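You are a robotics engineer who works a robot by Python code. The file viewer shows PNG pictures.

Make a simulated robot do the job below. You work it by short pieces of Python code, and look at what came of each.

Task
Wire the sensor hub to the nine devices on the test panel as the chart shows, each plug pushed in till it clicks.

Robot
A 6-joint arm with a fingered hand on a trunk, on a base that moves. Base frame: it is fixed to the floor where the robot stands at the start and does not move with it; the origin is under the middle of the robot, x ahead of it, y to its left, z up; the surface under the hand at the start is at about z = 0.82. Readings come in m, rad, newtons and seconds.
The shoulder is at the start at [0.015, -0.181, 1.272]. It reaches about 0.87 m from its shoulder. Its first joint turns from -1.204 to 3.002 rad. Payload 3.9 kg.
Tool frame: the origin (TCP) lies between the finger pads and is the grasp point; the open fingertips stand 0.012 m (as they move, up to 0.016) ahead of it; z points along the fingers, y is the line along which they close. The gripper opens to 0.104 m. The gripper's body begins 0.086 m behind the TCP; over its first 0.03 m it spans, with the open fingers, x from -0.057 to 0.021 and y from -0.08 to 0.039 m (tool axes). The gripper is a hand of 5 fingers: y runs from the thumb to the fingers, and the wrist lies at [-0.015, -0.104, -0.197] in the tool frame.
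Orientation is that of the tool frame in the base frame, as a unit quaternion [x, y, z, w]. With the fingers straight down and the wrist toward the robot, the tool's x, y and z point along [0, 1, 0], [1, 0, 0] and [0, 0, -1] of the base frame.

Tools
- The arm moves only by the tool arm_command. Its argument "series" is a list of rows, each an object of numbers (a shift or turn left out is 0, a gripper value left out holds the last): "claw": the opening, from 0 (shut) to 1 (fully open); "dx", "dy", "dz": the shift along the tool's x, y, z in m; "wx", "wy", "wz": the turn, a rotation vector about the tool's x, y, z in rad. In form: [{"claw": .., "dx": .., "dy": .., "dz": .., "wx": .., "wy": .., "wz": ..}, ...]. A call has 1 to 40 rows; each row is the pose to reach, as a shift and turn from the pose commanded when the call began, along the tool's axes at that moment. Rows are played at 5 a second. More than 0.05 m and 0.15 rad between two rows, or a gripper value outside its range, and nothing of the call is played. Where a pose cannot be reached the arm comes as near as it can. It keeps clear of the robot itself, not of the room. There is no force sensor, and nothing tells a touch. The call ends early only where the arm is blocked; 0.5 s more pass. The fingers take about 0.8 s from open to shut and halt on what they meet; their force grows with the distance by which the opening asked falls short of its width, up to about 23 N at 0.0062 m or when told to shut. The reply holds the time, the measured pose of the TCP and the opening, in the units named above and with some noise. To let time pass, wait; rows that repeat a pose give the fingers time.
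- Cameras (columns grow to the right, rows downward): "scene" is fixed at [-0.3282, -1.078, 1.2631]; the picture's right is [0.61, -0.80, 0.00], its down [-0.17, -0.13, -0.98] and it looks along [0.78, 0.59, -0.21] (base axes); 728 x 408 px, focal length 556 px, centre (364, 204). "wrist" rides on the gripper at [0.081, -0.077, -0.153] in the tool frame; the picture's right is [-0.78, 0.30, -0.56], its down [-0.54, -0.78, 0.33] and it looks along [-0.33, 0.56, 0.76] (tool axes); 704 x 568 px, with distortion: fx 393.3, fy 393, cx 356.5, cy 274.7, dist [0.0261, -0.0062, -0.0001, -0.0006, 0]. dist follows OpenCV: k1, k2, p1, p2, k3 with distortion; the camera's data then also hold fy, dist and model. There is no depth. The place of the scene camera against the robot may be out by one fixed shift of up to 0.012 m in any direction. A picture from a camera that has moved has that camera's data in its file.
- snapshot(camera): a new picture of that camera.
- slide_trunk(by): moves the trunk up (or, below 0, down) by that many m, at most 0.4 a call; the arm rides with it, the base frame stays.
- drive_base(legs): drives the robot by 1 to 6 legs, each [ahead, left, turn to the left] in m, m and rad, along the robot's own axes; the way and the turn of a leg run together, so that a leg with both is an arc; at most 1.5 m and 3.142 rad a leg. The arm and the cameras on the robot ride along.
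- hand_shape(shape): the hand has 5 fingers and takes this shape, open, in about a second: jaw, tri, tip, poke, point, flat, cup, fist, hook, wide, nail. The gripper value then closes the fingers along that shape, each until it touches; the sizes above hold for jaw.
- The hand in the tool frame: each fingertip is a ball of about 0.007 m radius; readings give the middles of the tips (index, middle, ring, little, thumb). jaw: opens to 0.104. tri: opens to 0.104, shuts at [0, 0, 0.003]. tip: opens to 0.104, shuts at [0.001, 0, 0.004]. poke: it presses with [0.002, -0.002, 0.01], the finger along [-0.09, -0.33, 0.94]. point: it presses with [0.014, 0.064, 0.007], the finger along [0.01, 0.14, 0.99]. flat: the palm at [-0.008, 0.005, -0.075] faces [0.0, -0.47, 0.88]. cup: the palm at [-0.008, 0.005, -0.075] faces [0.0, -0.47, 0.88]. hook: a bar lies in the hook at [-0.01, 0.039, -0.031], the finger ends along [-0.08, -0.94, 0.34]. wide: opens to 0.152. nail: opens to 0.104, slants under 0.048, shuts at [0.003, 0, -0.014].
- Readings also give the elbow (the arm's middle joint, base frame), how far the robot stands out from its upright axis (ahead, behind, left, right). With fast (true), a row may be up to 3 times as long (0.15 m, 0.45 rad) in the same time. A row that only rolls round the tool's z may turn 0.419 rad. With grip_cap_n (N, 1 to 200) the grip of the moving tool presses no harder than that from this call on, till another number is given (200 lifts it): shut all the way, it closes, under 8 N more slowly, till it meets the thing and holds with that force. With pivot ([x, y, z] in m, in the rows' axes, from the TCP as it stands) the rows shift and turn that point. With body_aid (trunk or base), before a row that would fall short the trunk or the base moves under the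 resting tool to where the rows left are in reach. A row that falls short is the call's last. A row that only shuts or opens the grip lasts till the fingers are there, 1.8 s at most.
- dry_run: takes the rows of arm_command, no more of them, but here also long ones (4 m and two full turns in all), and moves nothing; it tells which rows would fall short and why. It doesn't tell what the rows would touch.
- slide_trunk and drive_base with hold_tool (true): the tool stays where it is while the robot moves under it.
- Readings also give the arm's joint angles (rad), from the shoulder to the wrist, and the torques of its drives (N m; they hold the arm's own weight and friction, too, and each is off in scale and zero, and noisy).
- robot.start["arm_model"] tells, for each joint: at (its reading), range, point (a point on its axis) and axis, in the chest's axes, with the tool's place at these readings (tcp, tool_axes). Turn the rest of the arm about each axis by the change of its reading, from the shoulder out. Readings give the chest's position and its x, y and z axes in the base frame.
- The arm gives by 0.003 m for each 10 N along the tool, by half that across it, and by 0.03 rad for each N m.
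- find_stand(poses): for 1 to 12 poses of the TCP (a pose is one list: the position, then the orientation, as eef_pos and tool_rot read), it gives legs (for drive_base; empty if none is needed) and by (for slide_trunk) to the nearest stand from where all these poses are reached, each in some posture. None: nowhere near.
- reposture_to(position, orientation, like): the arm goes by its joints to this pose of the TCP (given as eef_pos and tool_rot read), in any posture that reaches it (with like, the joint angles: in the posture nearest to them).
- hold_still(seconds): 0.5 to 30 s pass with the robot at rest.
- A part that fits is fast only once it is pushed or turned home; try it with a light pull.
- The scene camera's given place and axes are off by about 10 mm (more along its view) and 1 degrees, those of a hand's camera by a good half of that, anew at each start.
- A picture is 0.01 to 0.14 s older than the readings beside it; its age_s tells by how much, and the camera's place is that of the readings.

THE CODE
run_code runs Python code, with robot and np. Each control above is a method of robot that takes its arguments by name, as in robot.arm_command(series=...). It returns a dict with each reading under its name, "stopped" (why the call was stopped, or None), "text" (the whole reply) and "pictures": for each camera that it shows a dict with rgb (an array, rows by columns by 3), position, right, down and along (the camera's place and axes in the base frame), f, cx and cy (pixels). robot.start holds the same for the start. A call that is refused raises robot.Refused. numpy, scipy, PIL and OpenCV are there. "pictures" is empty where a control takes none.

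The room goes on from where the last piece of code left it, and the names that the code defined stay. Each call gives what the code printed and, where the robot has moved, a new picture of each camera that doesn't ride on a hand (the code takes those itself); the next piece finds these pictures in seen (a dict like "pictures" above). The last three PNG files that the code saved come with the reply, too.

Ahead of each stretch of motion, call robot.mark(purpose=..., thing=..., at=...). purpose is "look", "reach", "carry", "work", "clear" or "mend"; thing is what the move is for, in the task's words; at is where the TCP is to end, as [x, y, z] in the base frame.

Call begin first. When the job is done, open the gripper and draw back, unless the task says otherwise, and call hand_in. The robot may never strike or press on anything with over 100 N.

Request:
begin()

```text
The code runs in /workdir/runs/start0.
time_s: 0.0
eef_pos: [0.4754, -0.3236, 1.0651]
tool_rot: [0.707, 0.707, 0.0, -0.001]
finger_gap: 0.1036
shape: jaw
fingertips: [[0.0058, 0.0576, 0.0027], [-0.0113, 0.0599, 0.0045], [-0.0287, 0.0594, 0.0004], [-0.0421, 0.0567, -0.0193], [-0.0003, -0.0595, 0.0017]]
joint angles: [-0.456, 2.178, 0.0, 2.194, 0.834, -0.506, 1.457]
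joint torques: [11.06, 8.12, -0.06, -2.49, -0.69, 0.11, -0.15]
elbow: [0.1263, -0.4548, 1.4234]
trunk travel left (down, up): [-0.375, 0.082]
robot x, y, heading: [0.002, -0.0031, -0.0]
stands out: [0.553, 0.284, 0.284, 0.539]
chest position: [-0.0226, -0.0045, 1.2707]
chest axes: [[0.9998, 0.0001, -0.0198], [0.0, 1.0, 0.0035], [0.0198, -0.0035, 0.9998]]
at 0 s; pictures: scene
```

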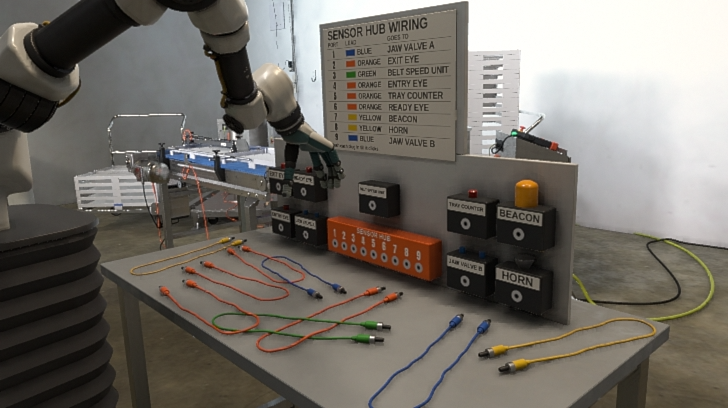

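```python
import numpy as np, cv2, json
from PIL import Image
s=robot.start
for k,v in s.items():
    if k!='pictures': print(k, v)
print({k:{kk:vv for kk,vv in v.items() if kk!='rgb'} for k,v in s['pictures'].items()})
r=robot.snapshot(camera='wrist')
print(r.keys())
p=r['pictures']['wrist']
print({kk:vv for kk,vv in p.items() if kk!='rgb'})
Image.fromarray(p['rgb']).save('w0.png')
im=s['pictures']['scene']['rgb']
Image.fromarray(im).resize((728*3,408*3),Image.LANCZOS).save('s0.png')
```

```text
stopped None
text time_s: 0.0
eef_pos: [0.4754, -0.3236, 1.0651]
tool_rot: [0.707, 0.707, 0.0, -0.001]
finger_gap: 0.1036
shape: jaw
fingertips: [[0.0058, 0.0576, 0.0027], [-0.0113, 0.0599, 0.0045], [-0.0287, 0.0594, 0.0004], [-0.0421, 0.0567, -0.0193], [-0.0003, -0.0595, 0.0017]]
joint angles: [-0.456, 2.178, 0.0, 2.194, 0.834, -0.506, 1.457]
joint torques: [11.06, 8.12, -0.06, -2.49, -0.69, 0.11, -0.15]
elbow: [0.1263, -0.4548, 1.4234]
trunk travel left (down, up): [-0.375, 0.082]
robot x, y, heading: [0.002, -0.0031, -0.0]
stands out: [0.553, 0.284, 0.284, 0.539]
chest position: [-0.0226, -0.0045, 1.2707]
chest axes: [[0.9998, 0.0001, -0.0198], [0.0, 1.0, 0.0035], [0.0198, -0.0035, 0.9998]]
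time_s 0.0
eef_pos [0.4754, -0.3236, 1.0651]
tool_rot [0.707, 0.707, 0.0, -0.001]
finger_gap 0.1036
shape jaw
fingertips [[0.0058, 0.0576, 0.0027], [-0.0113, 0.0599, 0.0045], [-0.0287, 0.0594, 0.0004], [-0.0421, 0.0567, -0.0193], [-0.0003, -0.0595, 0.0017]]
joint angles [-0.456, 2.178, 0.0, 2.194, 0.834, -0.506, 1.457]
joint torques [11.06, 8.12, -0.06, -2.49, -0.69, 0.11, -0.15]
elbow [0.1263, -0.4548, 1.4234]
trunk travel left (down, up) [-0.375, 0.082]
robot x, y, heading [0.002, -0.0031, -0.0]
stands out [0.553, 0.284, 0.284, 0.539]
chest position [-0.0226, -0.0045, 1.2707]
chest axes [[0.9998, 0.0001, -0.0198], [0.0, 1.0, 0.0035], [0.0198, -0.0035, 0.9998]]
arm_model {'at': [-0.45518, 2.1773, 0.0, 2.19475, 0.83497, -0.5058, 1.45735], 'range': [[-1.15192, 2.96706], [-0.40143, 2.56563], [0.0, 0.0], [0.03491, 2.51327], [-2.86234, 2.86234], [-2.00713, 2.00713], [-3.00197, 3.00197]], 'point': [[0.0391, -0.1072, 0.0014], [0.0391, -0.1769, 0.0017], [0.0639, -0.2582, 0.0528], [0.1487, -0.4482, 0.159], [0.227, -0.4218, 0.1001], [0.3954, -0.3301, 0.0026], [0.4294, -0.3304, -0.0407]], 'axis': [[-0.0001, -1.0, 0.0035], [-0.8985, 0.0016, 0.439], [0.0, 0.0, 0.0], [0.3607, 0.5726, 0.7362], [0.5831, 0.4777, -0.6572], [0.7817, -0.1096, 0.6139], [0.6173, -0.0044, -0.7867]], 'slides': [False, False, False, False, False, False, False], 'tcp': [0.5037, -0.3162, -0.1927], 'tool_axes': [[-0.0001, 1.0, -0.0057], [0.9998, 0.0002, 0.0195], [0.0195, -0.0057, -0.9998]]}
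{'scene': {'position': array([-0.3282, -1.078 ,  1.2631]), 'right': array([ 0.6052, -0.7961,  0.    ]), 'down': array([-0.1663, -0.1264, -0.9779]), 'along': array([ 0.7785,  0.5918, -0.2089]), 'f': 555.9, 'cx': 364.0, 'cy': 204.0, 'age_s': 0.035}, 'wrist': {'position': array([ 0.4011, -0.2432,  1.2172]), 'right': array([ 0.2965, -0.7768,  0.5557]), 'down': array([-0.7763, -0.535 , -0.3335]), 'along': array([ 0.5564, -0.3324, -0.7615]), 'f': 393.3, 'cx': 356.5, 'cy': 274.7, 'fy': 393.0, 'dist': array([ 0.0261, -0.0062, -0.0001, -0.0006,  0.    ]), 'model': 'radial', 'age_s': 0.024}}
dict_keys(['stopped', 'text', 'taken', 'pictures'])
{'position': array([ 0.4011, -0.2432,  1.2172]), 'right': array([ 0.2965, -0.7768,  0.5557]), 'down': array([-0.7763, -0.535 , -0.3335]), 'along': array([ 0.5564, -0.3324, -0.7615]), 'f': 393.3, 'cx': 356.5, 'cy': 274.7, 'fy': 393.0, 'dist': array([ 0.0261, -0.0062, -0.0001, -0.0006,  0.    ]), 'model': 'radial', 'age_s': 0.024}
at 0 s; pictures: w0.png
```

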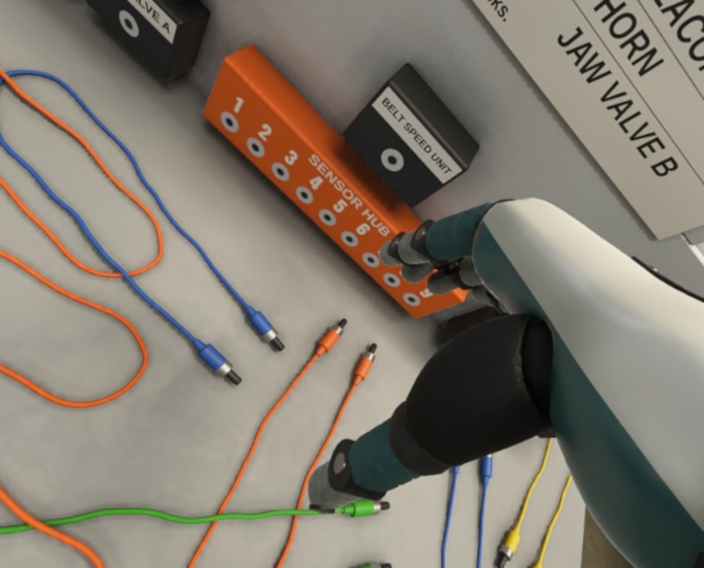

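View /workdir/runs/start0/s0.png

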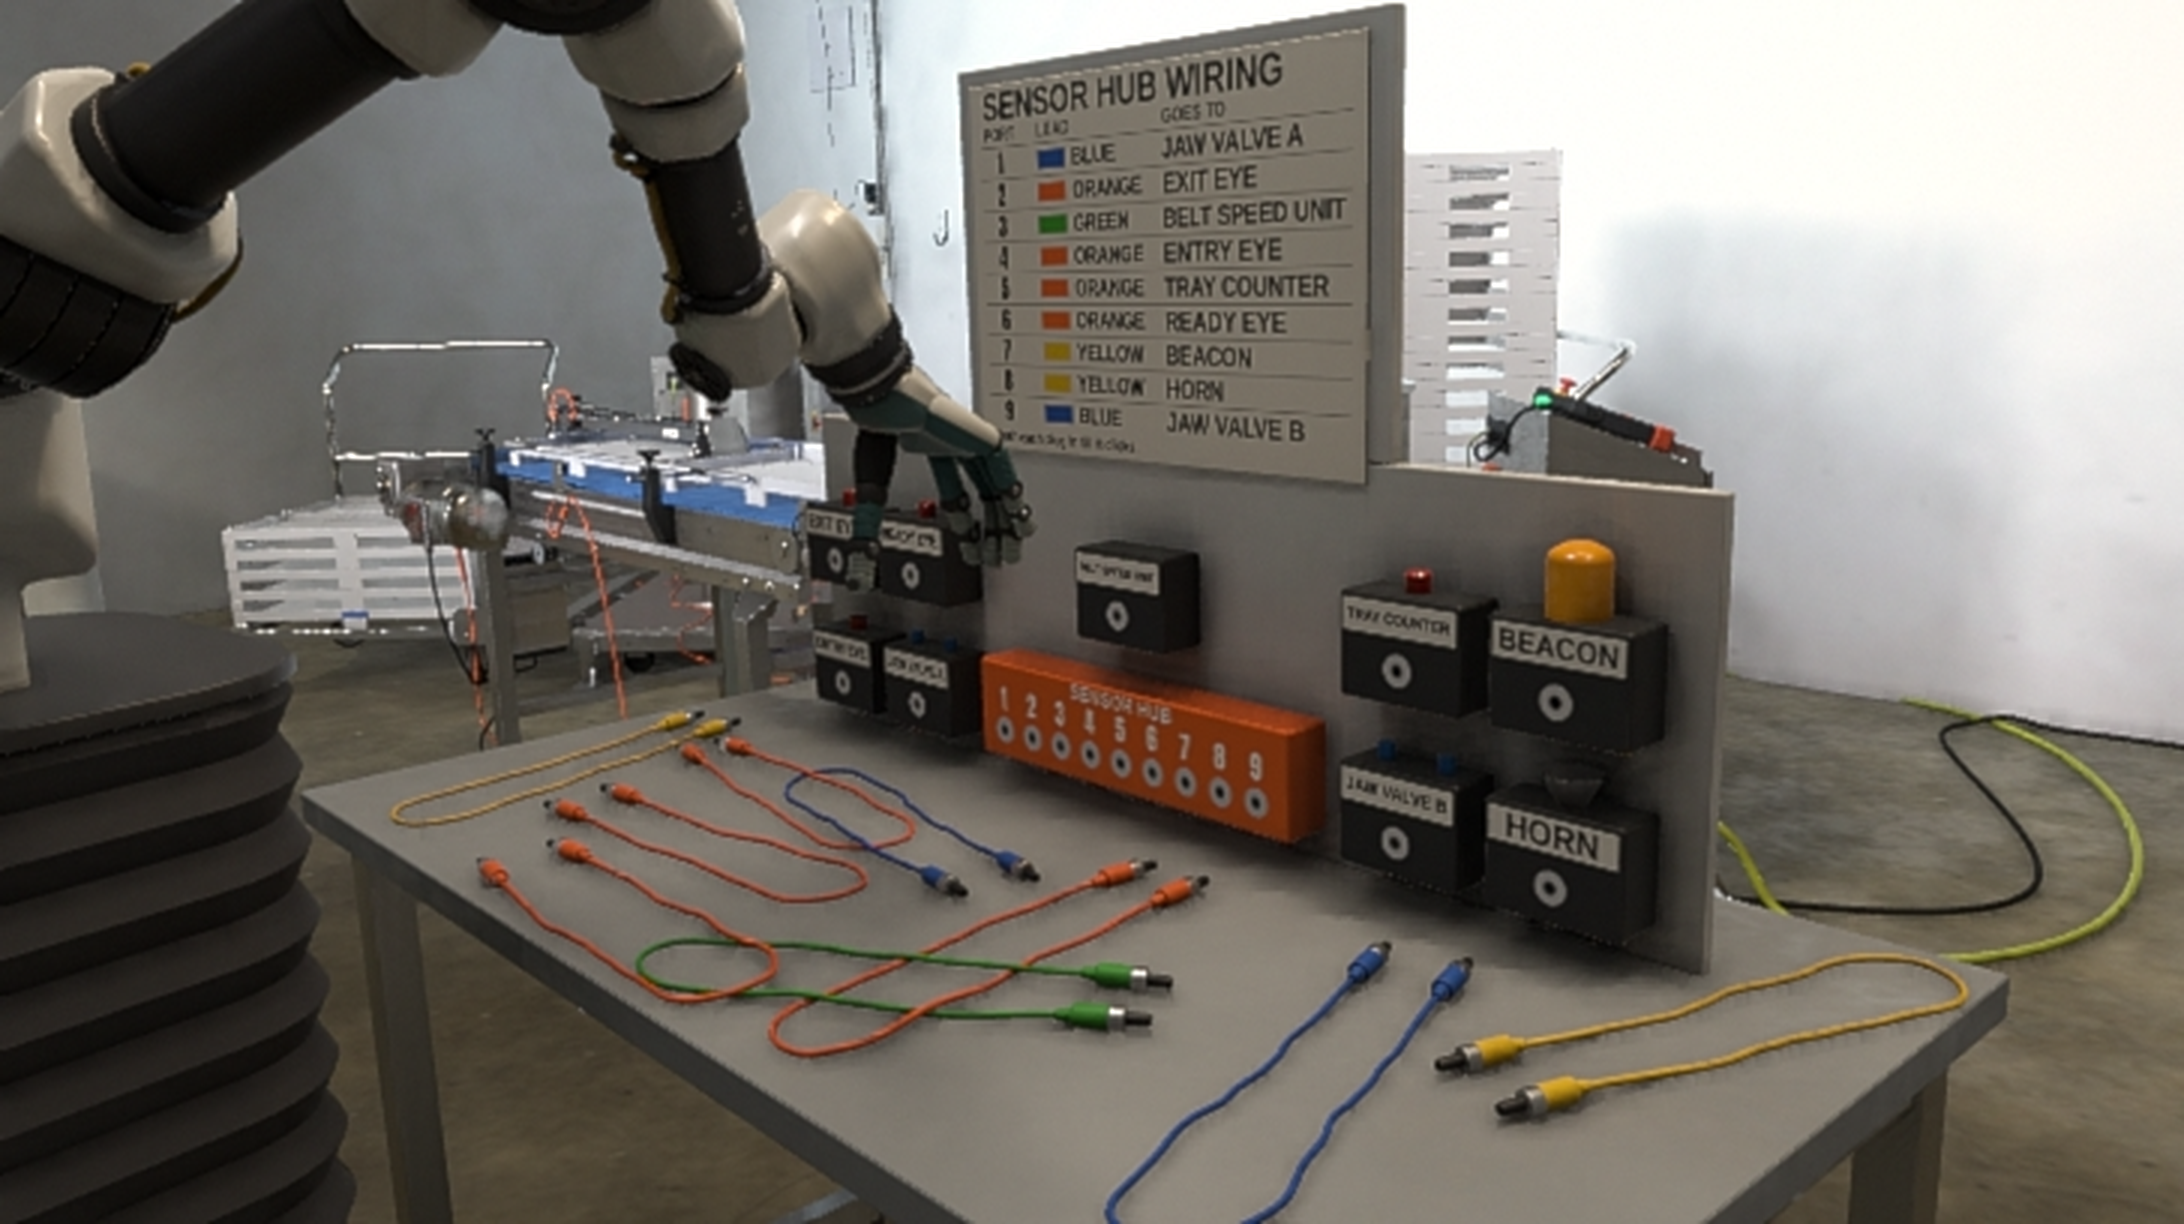

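```python
from scipy.spatial.transform import Rotation as Rot
from scipy.optimize import least_squares
import time,pickle
np.set_printoptions(precision=4,suppress=True,linewidth=160)
def snap(cam,n=1):
    ims=[];ps=[]
    for i in range(n):
        p=robot.snapshot(camera=cam)['pictures'][cam]; ims.append(p['rgb'].astype(np.float32)); ps.append(p)
    p=dict(ps[-1]); p['rgb']=np.clip(np.mean(ims,0)+0.5,0,255).astype(np.uint8)
    for k in ['position','right','down','along']:
        p[k]=np.mean([q[k] for q in ps],0)
    p['_all']=[{k:q[k] for k in ['position','right','down','along']} for q in ps]
    return p
def camR(p):
    M=np.stack([p['right'],p['down'],p['along']],1)
    U,S,Vt=np.linalg.svd(M); return U@Vt
def Kd(p):
    K=np.array([[p['f'],0,p['cx']],[0,p.get('fy',p['f']),p['cy']],[0,0,1.]]); d=np.array(p.get('dist',np.zeros(5)),float); return K,d
def ray(p,uv):
    K,d=Kd(p); q=cv2.undistortPoints(np.array(uv,float).reshape(-1,1,2),K,d).reshape(-1,2)
    v=np.c_[q,np.ones(len(q))]@camR(p).T; v/=np.linalg.norm(v,axis=1,keepdims=True)
    return v[0] if np.ndim(uv)==1 else v
def proj(p,X):
    K,d=Kd(p); Xc=(np.array(X,float).reshape(-1,3)-p['position'])@camR(p)
    uv,_=cv2.projectPoints(Xc,np.zeros(3),np.zeros(3),K,d); uv=uv.reshape(-1,2)
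    return uv[0] if np.ndim(X)==1 else uv
def onplane(p,uv,z,ax=2):
    v=ray(p,uv); o=p['position']; t=(z-o[ax])/v[...,ax]; return o+v*np.asarray(t)[...,None]
def tri(obs):
    A=np.zeros((3,3));b=np.zeros(3)
    for p,uv in obs:
        v=ray(p,uv);M=np.eye(3)-np.outer(v,v);A+=M;b+=M@p['position']
    X=np.linalg.solve(A,b); return X,[np.linalg.norm(np.cross(X-p['position'],ray(p,uv))) for p,uv in obs]
def crop(p,box,sc,name,grid=True):
    im=p['rgb'] if isinstance(p,dict) else p
    x0,y0,x1,y1=box
    c=cv2.resize(im[y0:y1,x0:x1],None,fx=sc,fy=sc,interpolation=cv2.INTER_CUBIC)
    if grid:
        st=10 if (x1-x0)<=160 else (20 if (x1-x0)<=360 else 50)
        for x in range((x0//st+1)*st,x1,st):
            X=int((x-x0+0.5)*sc); cv2.line(c,(X,0),(X,8),(255,0,255),1); cv2.putText(c,str(x),(X-12,20),0,0.4,(255,0,255),1)
        for y in range((y0//st+1)*st,y1,st):
            Y=int((y-y0+0.5)*sc); cv2.line(c,(0,Y),(8,Y),(255,0,255),1); cv2.putText(c,str(y),(10,Y+4),0,0.4,(255,0,255),1)
    if name: Image.fromarray(c).save(name)
    return c
S0=snap('scene',8); W0=snap('wrist',8)
print([q['position'] for q in W0['_all']])
print(robot.snapshot(camera='wrist')['text'], robot.snapshot(camera='wrist')['taken'])
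hs=np.array([(1005,730),(1032,737),(1061,746),(1089,754),(1120,763),(1152,772),(1185,782),(1219,792),(1255,802)])/3-1/3
hw=np.array([(229,121),(255,147),(280,171),(304,194),(327,216),(349,238),(371,259),(392,279),(412,299)])
for a,b in zip(hs,hw): print(tri([(S0,a),(W0,b)]))
print('belt',tri([(S0,np.array([1117,616])/3-1/3),(W0,(392,159))]))
print('A',tri([(S0,np.array([917,703])/3-1/3),(W0,(128,24))]))
print('blue tip',tri([(S0,np.array([965,892])/3-1/3),(W0,(239,382))]))
print('blue tip',tri([(S0,np.array([1038,877])/3-1/3),(W0,(281,349))]))
print('or tip',tri([(S0,np.array([1156,864])/3-1/3),(W0,(346,320))]))
print('gr tip',tri([(S0,np.array([1172,983])/3-1/3),(W0,(389,506))]))
crop(S0,(250,150,580,330),6,'a.png')
crop(S0,(100,220,420,380),6,'b.png')
crop(W0,(180,290,400,400),8,'c.png')
```

```text
[array([ 0.4011, -0.2432,  1.2172]), array([ 0.4011, -0.2432,  1.2172]), array([ 0.4011, -0.2432,  1.2172]), array([ 0.4011, -0.2432,  1.2172]), array([ 0.4011, -0.2432,  1.2172]), array([ 0.4011, -0.2432,  1.2172]), array([ 0.4011, -0.2432,  1.2172]), array([ 0.4011, -0.2432,  1.2172])]
taken 
(array([ 0.724 , -0.1875,  0.8689]), [np.float64(0.003979710783012008), np.float64(0.003979710783012057)])
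(array([ 0.715 , -0.2241,  0.871 ]), [np.float64(0.0034293793002667873), np.float64(0.0034293793002667075)])
(array([ 0.7088, -0.2597,  0.871 ]), [np.float64(0.0032053193660878023), np.float64(0.0032053193660877073)])
(array([ 0.7009, -0.2948,  0.8727]), [np.float64(0.003300989909207088), np.float64(0.003300989909207226)])
(array([ 0.6946, -0.3301,  0.8731]), [np.float64(0.002953608255905963), np.float64(0.00295360825590613)])
(array([ 0.6873, -0.3656,  0.8738]), [np.float64(0.0022887885181935835), np.float64(0.002288788518193397)])
(array([ 0.6801, -0.4013,  0.8746]), [np.float64(0.0023356714762981933), np.float64(0.002335671476298322)])
(array([ 0.6732, -0.4365,  0.8755]), [np.float64(0.0022913958739539746), np.float64(0.0022913958739536537)])
(array([ 0.6658, -0.4718,  0.8763]), [np.float64(0.0016314658454178515), np.float64(0.0016314658454179122)])
belt (array([ 0.6904, -0.3298,  0.9939]), [np.float64(0.003815756346589598), np.float64(0.0038157563465896363)])
A (array([ 0.7495, -0.0613,  0.8662]), [np.float64(0.004007941351820704), np.float64(0.004007941351820699)])
blue tip (array([ 0.499 , -0.3373,  0.8263]), [np.float64(0.0010968629772352748), np.float64(0.001096862977235334)])
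blue tip (array([ 0.5486, -0.3621,  0.8278]), [np.float64(0.0002315873115420388), np.float64(0.0002315873115418411)])
or tip (array([ 0.617 , -0.4188,  0.831 ]), [np.float64(0.0016880930529782974), np.float64(0.001688093052978461)])
gr tip (array([ 0.4549, -0.5436,  0.8306]), [np.float64(0.000457669880148456), np.float64(0.00045766988014819024)])
at 0 s; pictures: a.png, b.png, c.png
```

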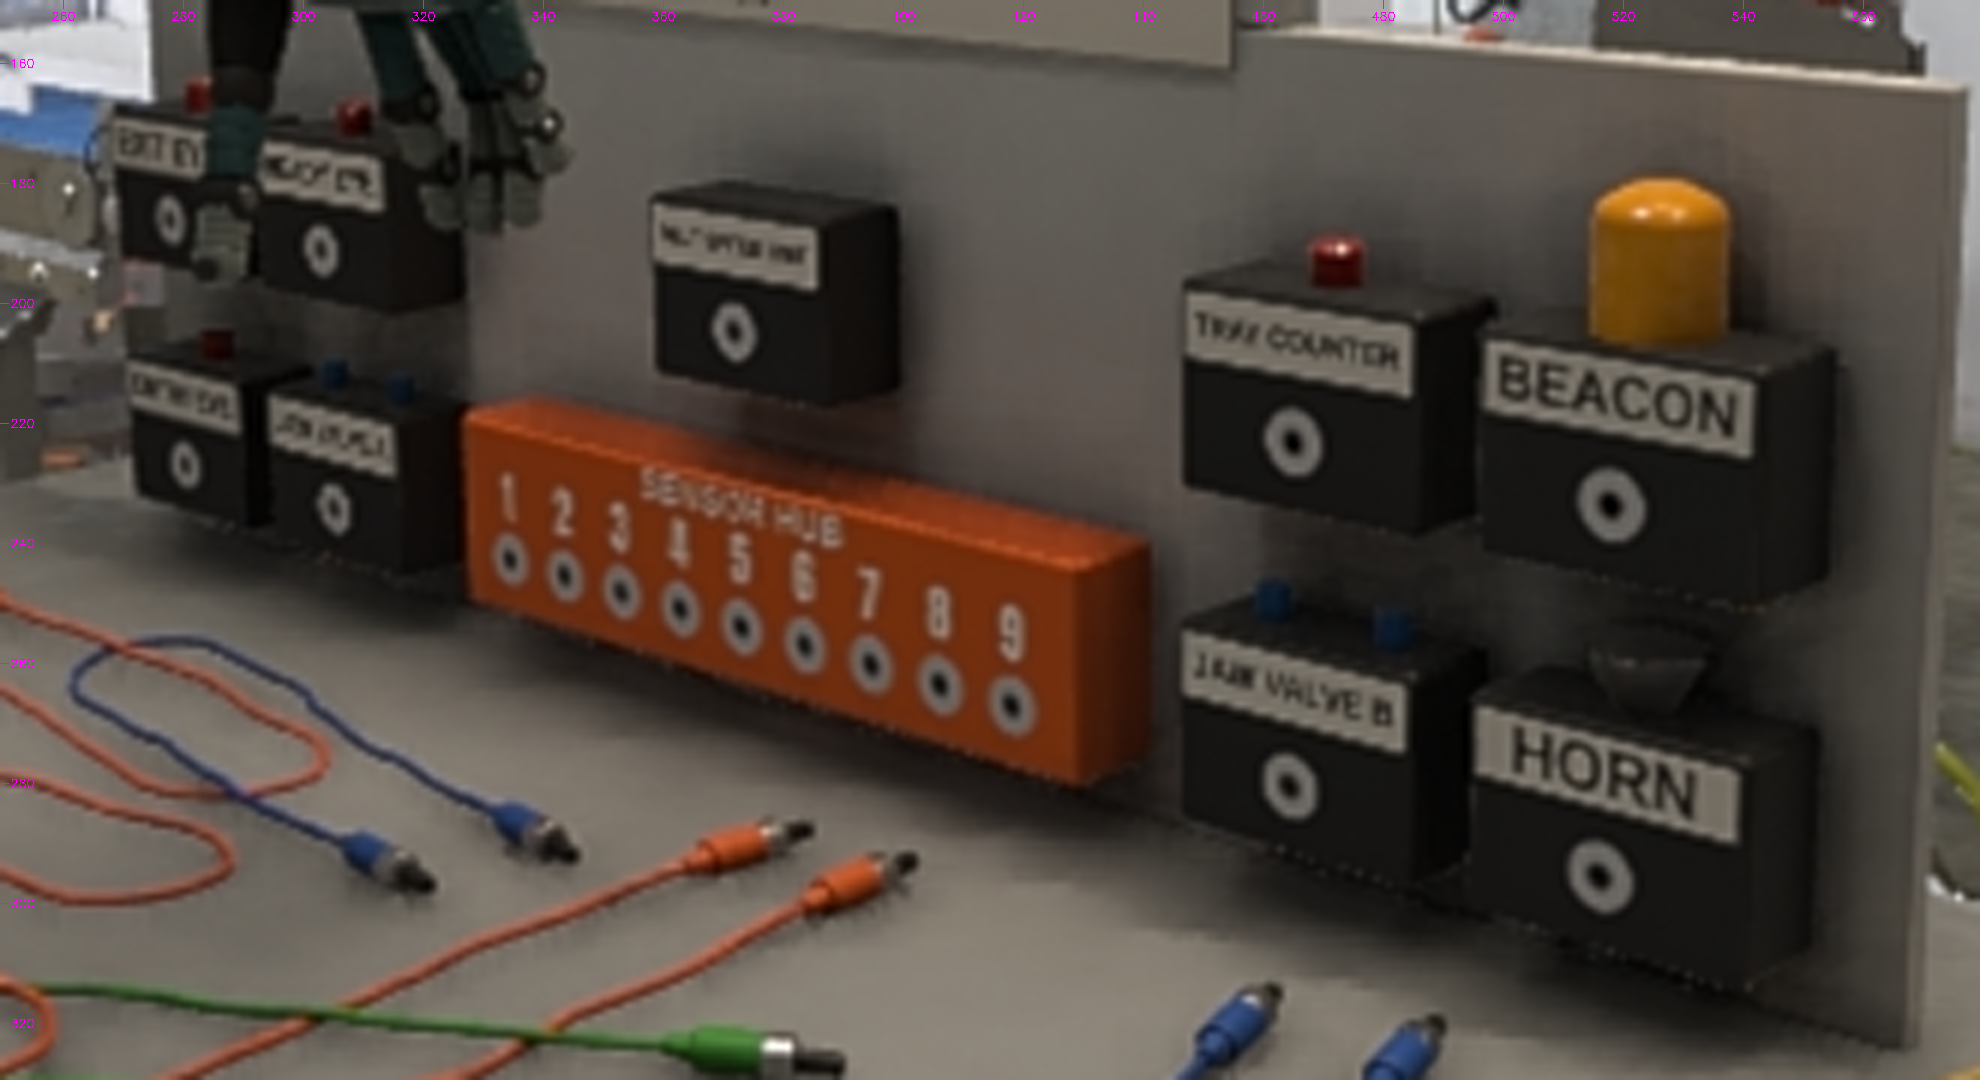

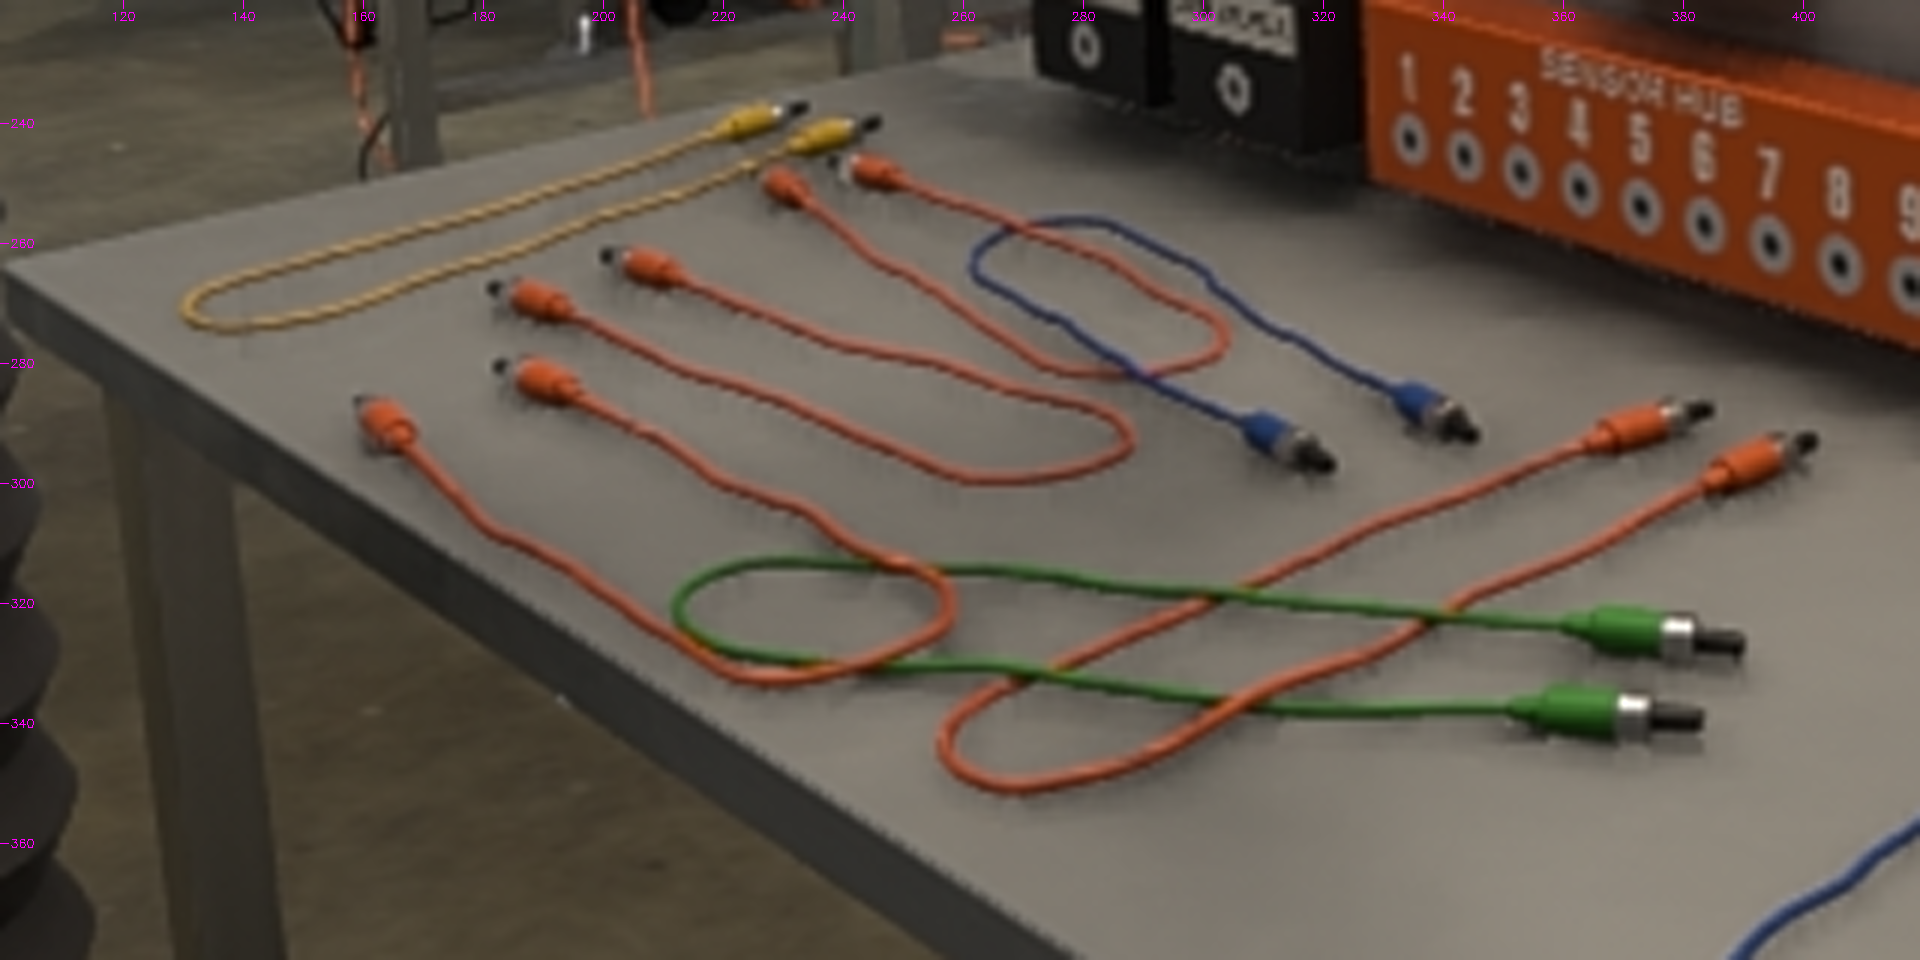

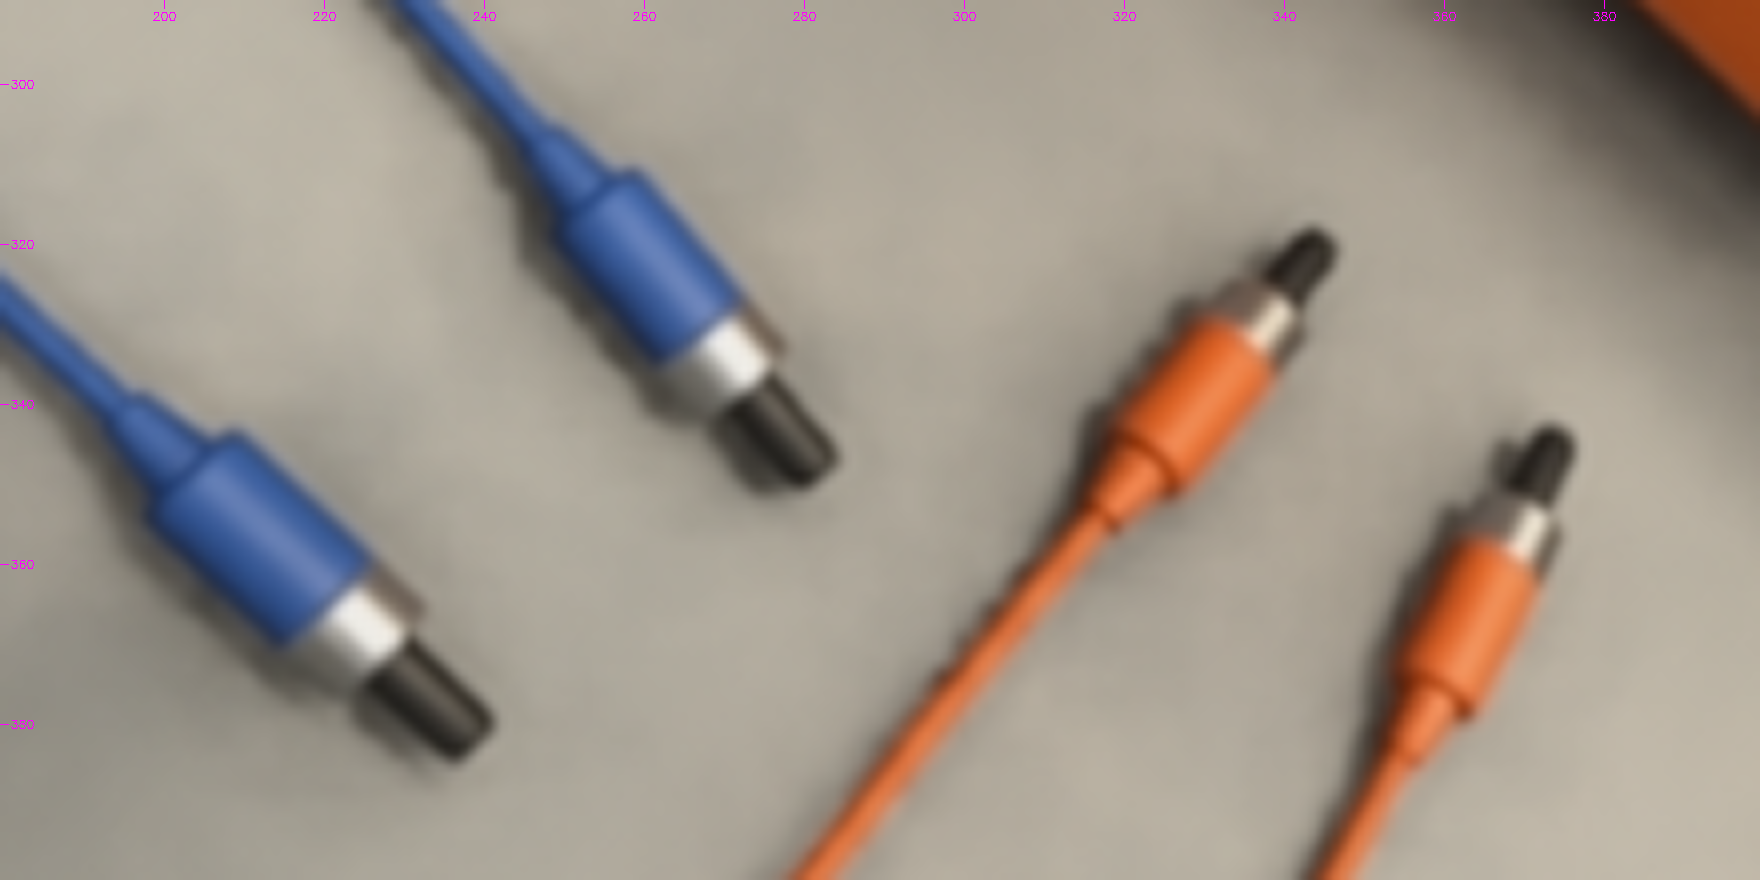

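```python
def topview(p,z=0.826,x0=0.05,x1=0.95,y0=-1.05,y1=0.4,res=0.001,name=None,grid=True):
    xs=np.arange(x1,x0,-res); ys=np.arange(y1,y0,-res)
    Y,X=np.meshgrid(ys,xs)
    P=np.stack([X,Y,np.full_like(X,z)],-1).reshape(-1,3)
    Xc=(P-p['position'])@camR(p); K,d=Kd(p)
    a=Xc[:,0]/Xc[:,2]; b=Xc[:,1]/Xc[:,2]; r2=a*a+b*b; k=1+d[0]*r2+d[1]*r2*r2
    u=K[0,0]*(a*k+2*d[2]*a*b+d[3]*(r2+2*a*a))+K[0,2]; v=K[1,1]*(b*k+d[2]*(r2+2*b*b)+2*d[3]*a*b)+K[1,2]
    bad=(Xc[:,2]<0.01)|(r2>2); u[bad]=-10
    im=cv2.remap(p['rgb'],u.reshape(X.shape).astype(np.float32),v.reshape(X.shape).astype(np.float32),cv2.INTER_CUBIC)
    if grid:
        st=0.1 if (x1-x0)>0.35 else 0.02
        for x in np.arange(np.ceil(x0/st)*st,x1,st):
            r=int(round((x1-x)/res)); cv2.line(im,(0,r),(12,r),(255,0,255),1); cv2.putText(im,'%.2f'%x,(14,r+4),0,0.45,(255,0,255),1)
            for y in np.arange(np.ceil(y0/st)*st,y1,st):
                cv2.drawMarker(im,(int(round((y1-y)/res)),r),(255,0,255),cv2.MARKER_CROSS,5,1)
        for y in np.arange(np.ceil(y0/st)*st,y1,st):
            c=int(round((y1-y)/res)); cv2.line(im,(c,0),(c,12),(255,0,255),1); cv2.putText(im,'%.2f'%y,(c-18,26),0,0.45,(255,0,255),1)
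    if name: Image.fromarray(im).save(name)
    return im
topview(S0,name='a.png'); topview(W0,name='b.png')
a=robot.snapshot(camera='scene')['pictures']['scene']['rgb'].astype(int); b=robot.snapshot(camera='scene')['pictures']['scene']['rgb'].astype(int)
print(np.abs(a-b).mean())
import os; print(os.cpu_count())
```

```text
0.8083948322918911
2
at 0 s; pictures: a.png, b.png
```

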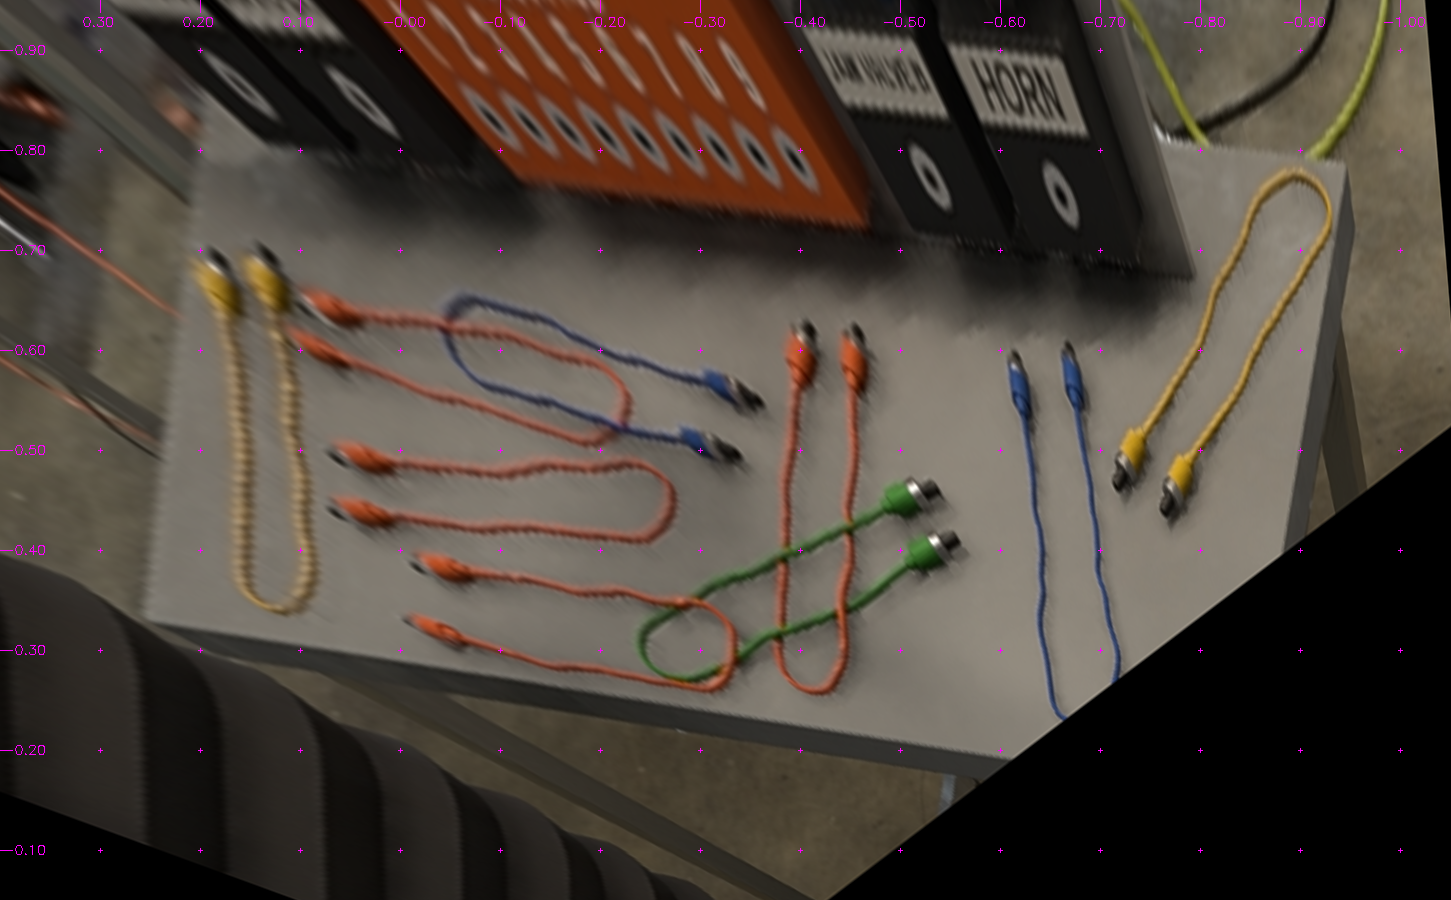

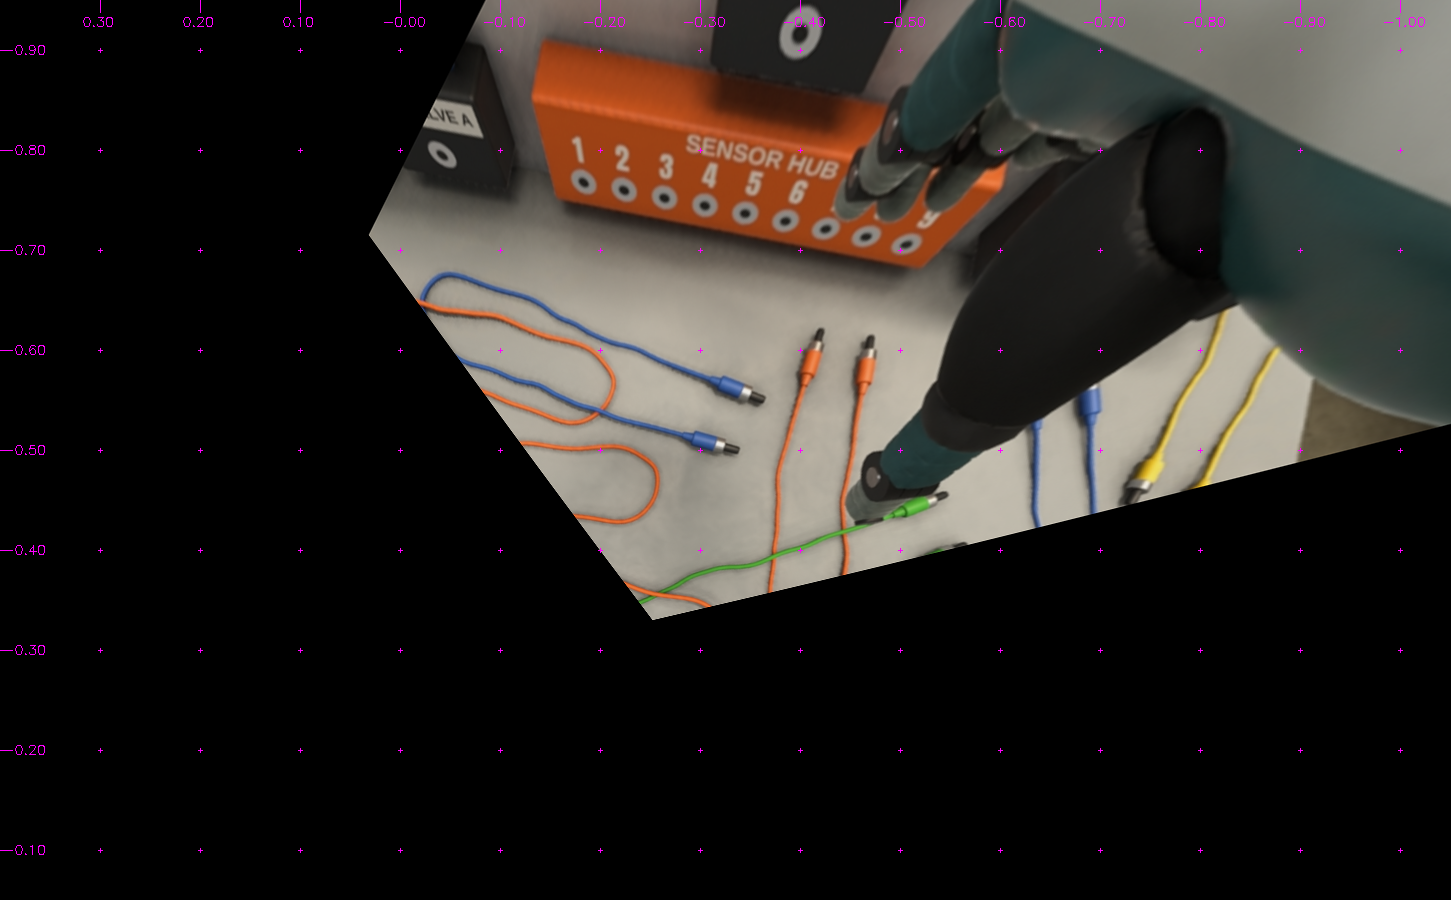

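```python
AM=robot.start['arm_model']
q0=np.array(AM['at']); QR=np.array(AM['range']); JP=np.array(AM['point']); JA=np.array(AM['axis'])
for i in range(7):
    if np.linalg.norm(JA[i])>0: JA[i]/=np.linalg.norm(JA[i])
def orth(M):
    U,S,Vt=np.linalg.svd(M); return U@Vt
T0p=np.array(AM['tcp']); T0R=orth(np.array(AM['tool_axes']).T)
def rotv(v):
    th=np.linalg.norm(v)
    if th<1e-12: return np.eye(3)
    k=v/th; K=np.array([[0,-k[2],k[1]],[k[2],0,-k[0]],[-k[1],k[0],0]])
    return np.eye(3)+np.sin(th)*K+(1-np.cos(th))*K@K
def logR(R): return Rot.from_matrix(R).as_rotvec()
ACT=[0,1,3,4,5,6]
def fk(q,full=False):
    R=np.eye(3);t=np.zeros(3);pts=[];axs=[]
    for i in ACT:
        pts.append(R@JP[i]+t); axs.append(R@JA[i])
        Ri=rotv(JA[i]*(q[i]-q0[i])); t=R@(JP[i]-Ri@JP[i])+t; R=R@Ri
    p=R@T0p+t; Rt=R@T0R
    if full: return p,Rt,np.array(pts),np.array(axs)
    return p,Rt
def ik(p,R,qi,it=60):
    q=np.array(qi,float)
    for k in range(it):
        pc,Rc,pts,axs=fk(q,True)
        e=np.r_[p-pc,0.3*logR(R@Rc.T)]
        if np.linalg.norm(e)<1e-4: break
        J=np.r_[np.cross(axs,pc-pts).T,0.3*axs.T]
        dq=J.T@np.linalg.solve(J@J.T+1e-4*np.eye(6),e)
        m=np.abs(dq).max()
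        if m>0.4: dq*=0.4/m
        q[ACT]+=dq; q=np.clip(q,QR[:,0],QR[:,1])
    return q,np.linalg.norm(e)
def margin(q): return np.min(np.minimum(q-QR[:,0],QR[:,1]-q)[ACT])
CH0=np.array(robot.start['chest position']); CR0=orth(np.array(robot.start['chest axes']).T)
pc,Rc,pts,axs=fk(q0,True); print(CR0@pc+CH0, Rot.from_matrix(CR0@Rc).as_quat()); print(pts@CR0.T+CH0); print((pts-pc)@Rc); print(axs@Rc)
def Rz(a): return rotv(np.array([0,0,a]))
def toolR(yaw,tilt,roll=0.):
    yaw,tilt,roll=np.radians([yaw,tilt,roll])
    d=np.array([np.cos(yaw),np.sin(yaw),0]); up=np.array([0,0,1.])
    z=np.sin(tilt)*d-np.cos(tilt)*up; x=np.cos(tilt)*d+np.sin(tilt)*up
    return rotv(d*roll)@np.stack([x,np.cross(z,x),z],1)
def chest(base=(0,0,0),dz=0):
    B=Rz(base[2]); return B@CH0+np.array([base[0],base[1],dz]),B@CR0
rng=np.random.default_rng(0)
def allik(p,R,base=(0,0,0),dz=0,n=14):
    c,C=chest(base,dz); pl=C.T@(np.array(p)-c); Rl=C.T@R; out=[]
    for k in range(n):
        qi=q0 if k==0 else rng.uniform(QR[:,0],QR[:,1])
        q,e=ik(pl,Rl,qi)
        if e<1e-3 and not any(np.abs(q-o).max()<0.05 for o in out): out.append(q)
    return out
G={'YL':((0.66,0.16),0),'Oa':((0.63,0.08),70),'Ob':((0.47,0.04),80),'Oc':((0.33,-0.04),75),'BL':((0.53,-0.32),-105),'Od':((0.58,-0.43),-10),'G':((0.42,-0.53),-70),'BR':((0.55,-0.67),5),'YR':((0.46,-0.77),160),
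 'ENTRY':((0.74,0.06),-10),'p1':((0.70,-0.19),-10),'p9':((0.645,-0.47),-10),'HORN':((0.61,-0.70),-10)}
np.set_printoptions(precision=2)
for k,(xy,yaw) in G.items():
    for dz in [0,-0.15]:
        so=allik([*xy,0.83 if len(k)<3 and k[0]!='p' else 0.87],toolR(yaw,30),dz=dz)
        print(k,dz,[(str(q[ACT]),round(margin(q),2)) for q in so])
np.set_printoptions(precision=4)
```

```text
[ 0.4772 -0.32    1.067 ] [ 0.707   0.7072 -0.0009  0.0007]
[[ 0.0165 -0.1117  1.271 ]
 [ 0.0165 -0.1814  1.271 ]
 [ 0.1292 -0.4532  1.4252]
 [ 0.2063 -0.4266  1.3648]
 [ 0.3728 -0.3346  1.2643]
 [ 0.4059 -0.3347  1.2203]]
[[ 0.2079 -0.4607 -0.2043]
 [ 0.1382 -0.4607 -0.2042]
 [-0.134  -0.3481 -0.3578]
 [-0.1072 -0.271  -0.2975]
 [-0.015  -0.1045 -0.1973]
 [-0.0151 -0.0713 -0.1533]]
[[-1.     -0.0002  0.0022]
 [-0.0008 -0.8898 -0.4564]
 [ 0.5684  0.3751 -0.7323]
 [ 0.4814  0.5702  0.6657]
 [-0.1132  0.7935 -0.5979]
 [ 0.      0.6018  0.7986]]
YL 0 []
YL -0.15 []
Oa 0 []
Oa -0.15 []
Ob 0 []
Ob -0.15 []
Oc 0 [('[-0.43 -0.01  2.17 -2.86  0.96 -2.78]', np.float64(0.0))]
Oc -0.15 []
BL 0 []
BL -0.15 []
Od 0 [('[ 0.48  0.16  1.06 -0.61 -1.2   2.01]', np.float64(0.56))]
Od -0.15 [('[ 0.59  0.2   1.41 -0.53 -1.56  1.74]', np.float64(0.45))]
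G 0 [('[ 0.51  0.31  0.97 -0.46 -1.83  2.73]', np.float64(0.17)), ('[ 0.49  0.54  1.15  2.84  1.94 -0.58]', np.float64(0.03))]
G -0.15 [('[-1.08  2.55  1.22 -1.15  1.26 -0.01]', np.float64(0.01))]
BR 0 [('[ 0.74  0.59  0.42 -0.03 -0.54  1.43]', np.float64(0.39)), ('[ 0.76  0.78  0.31 -2.77  0.48 -2.11]', np.float64(0.09))]
BR -0.15 [('[-1.13  2.17  1.21  0.8  -0.31  2.86]', np.float64(0.02)), ('[ 0.6   0.75  1.07  0.17 -1.08  1.39]', np.float64(0.93)), ('[ 0.62  0.97  0.92 -2.7   0.99 -1.94]', np.float64(0.17))]
YR 0 []
YR -0.15 []
ENTRY 0 []
ENTRY -0.15 []
p1 0 []
p1 -0.15 [('[ 1.06 -0.27  0.62 -0.92 -1.51  2.12]', np.float64(0.13)), ('[ 1.02 -0.13  1.02  2.31  1.65 -1.35]', np.float64(0.27))]
p9 0 [('[ 0.79  0.21  0.66 -0.61 -1.07  2.01]', np.float64(0.61))]
p9 -0.15 [('[ 0.85  0.47  1.21  2.86  1.55 -1.56]', np.float64(0.0)), ('[ 0.87  0.24  1.03 -0.51 -1.43  1.73]', np.float64(0.57))]
HORN 0 []
HORN -0.15 []
at 0 s; pictures: none, as the robot has not moved
```

```python
robot.mark(purpose='reach',thing='plug of the blue lead',at=[0.55,-0.33,0.83])
r=robot.hand_shape(shape='tip'); print(r['text']); ST=r
W1=snap('wrist',3); S1=snap('scene',6)
Image.fromarray(W1['rgb']).resize((1408,1136),Image.BICUBIC).save('a.png')
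crop(S1,(240,90,380,220),8,'b.png')
```

```text
time_s: 0.9
eef_pos: [0.4752, -0.3233, 1.0651]
tool_rot: [0.707, 0.707, 0.0, -0.001]
finger_gap: 0.1031
shape: tip
fingertips: [[0.001, 0.0576, 0.0023], [-0.009, -0.0026, -0.0432], [-0.0244, -0.0077, -0.0507], [-0.036, -0.0093, -0.0554], [-0.0003, -0.0595, 0.0017]]
joint angles: [-0.456, 2.178, 0.0, 2.196, 0.836, -0.504, 1.457]
joint torques: [10.98, 8.29, -0.26, -2.64, -0.73, 0.13, -0.13]
elbow: [0.1263, -0.4548, 1.4234]
trunk travel left (down, up): [-0.375, 0.082]
robot x, y, heading: [0.002, -0.0031, -0.0]
stands out: [0.543, 0.284, 0.284, 0.538]
chest position: [-0.0227, -0.0045, 1.2707]
chest axes: [[0.9998, 0.0001, -0.0198], [0.0, 1.0, 0.0035], [0.0198, -0.0035, 0.9998]]
at 1 s; pictures: scene, a.png, b.png
```

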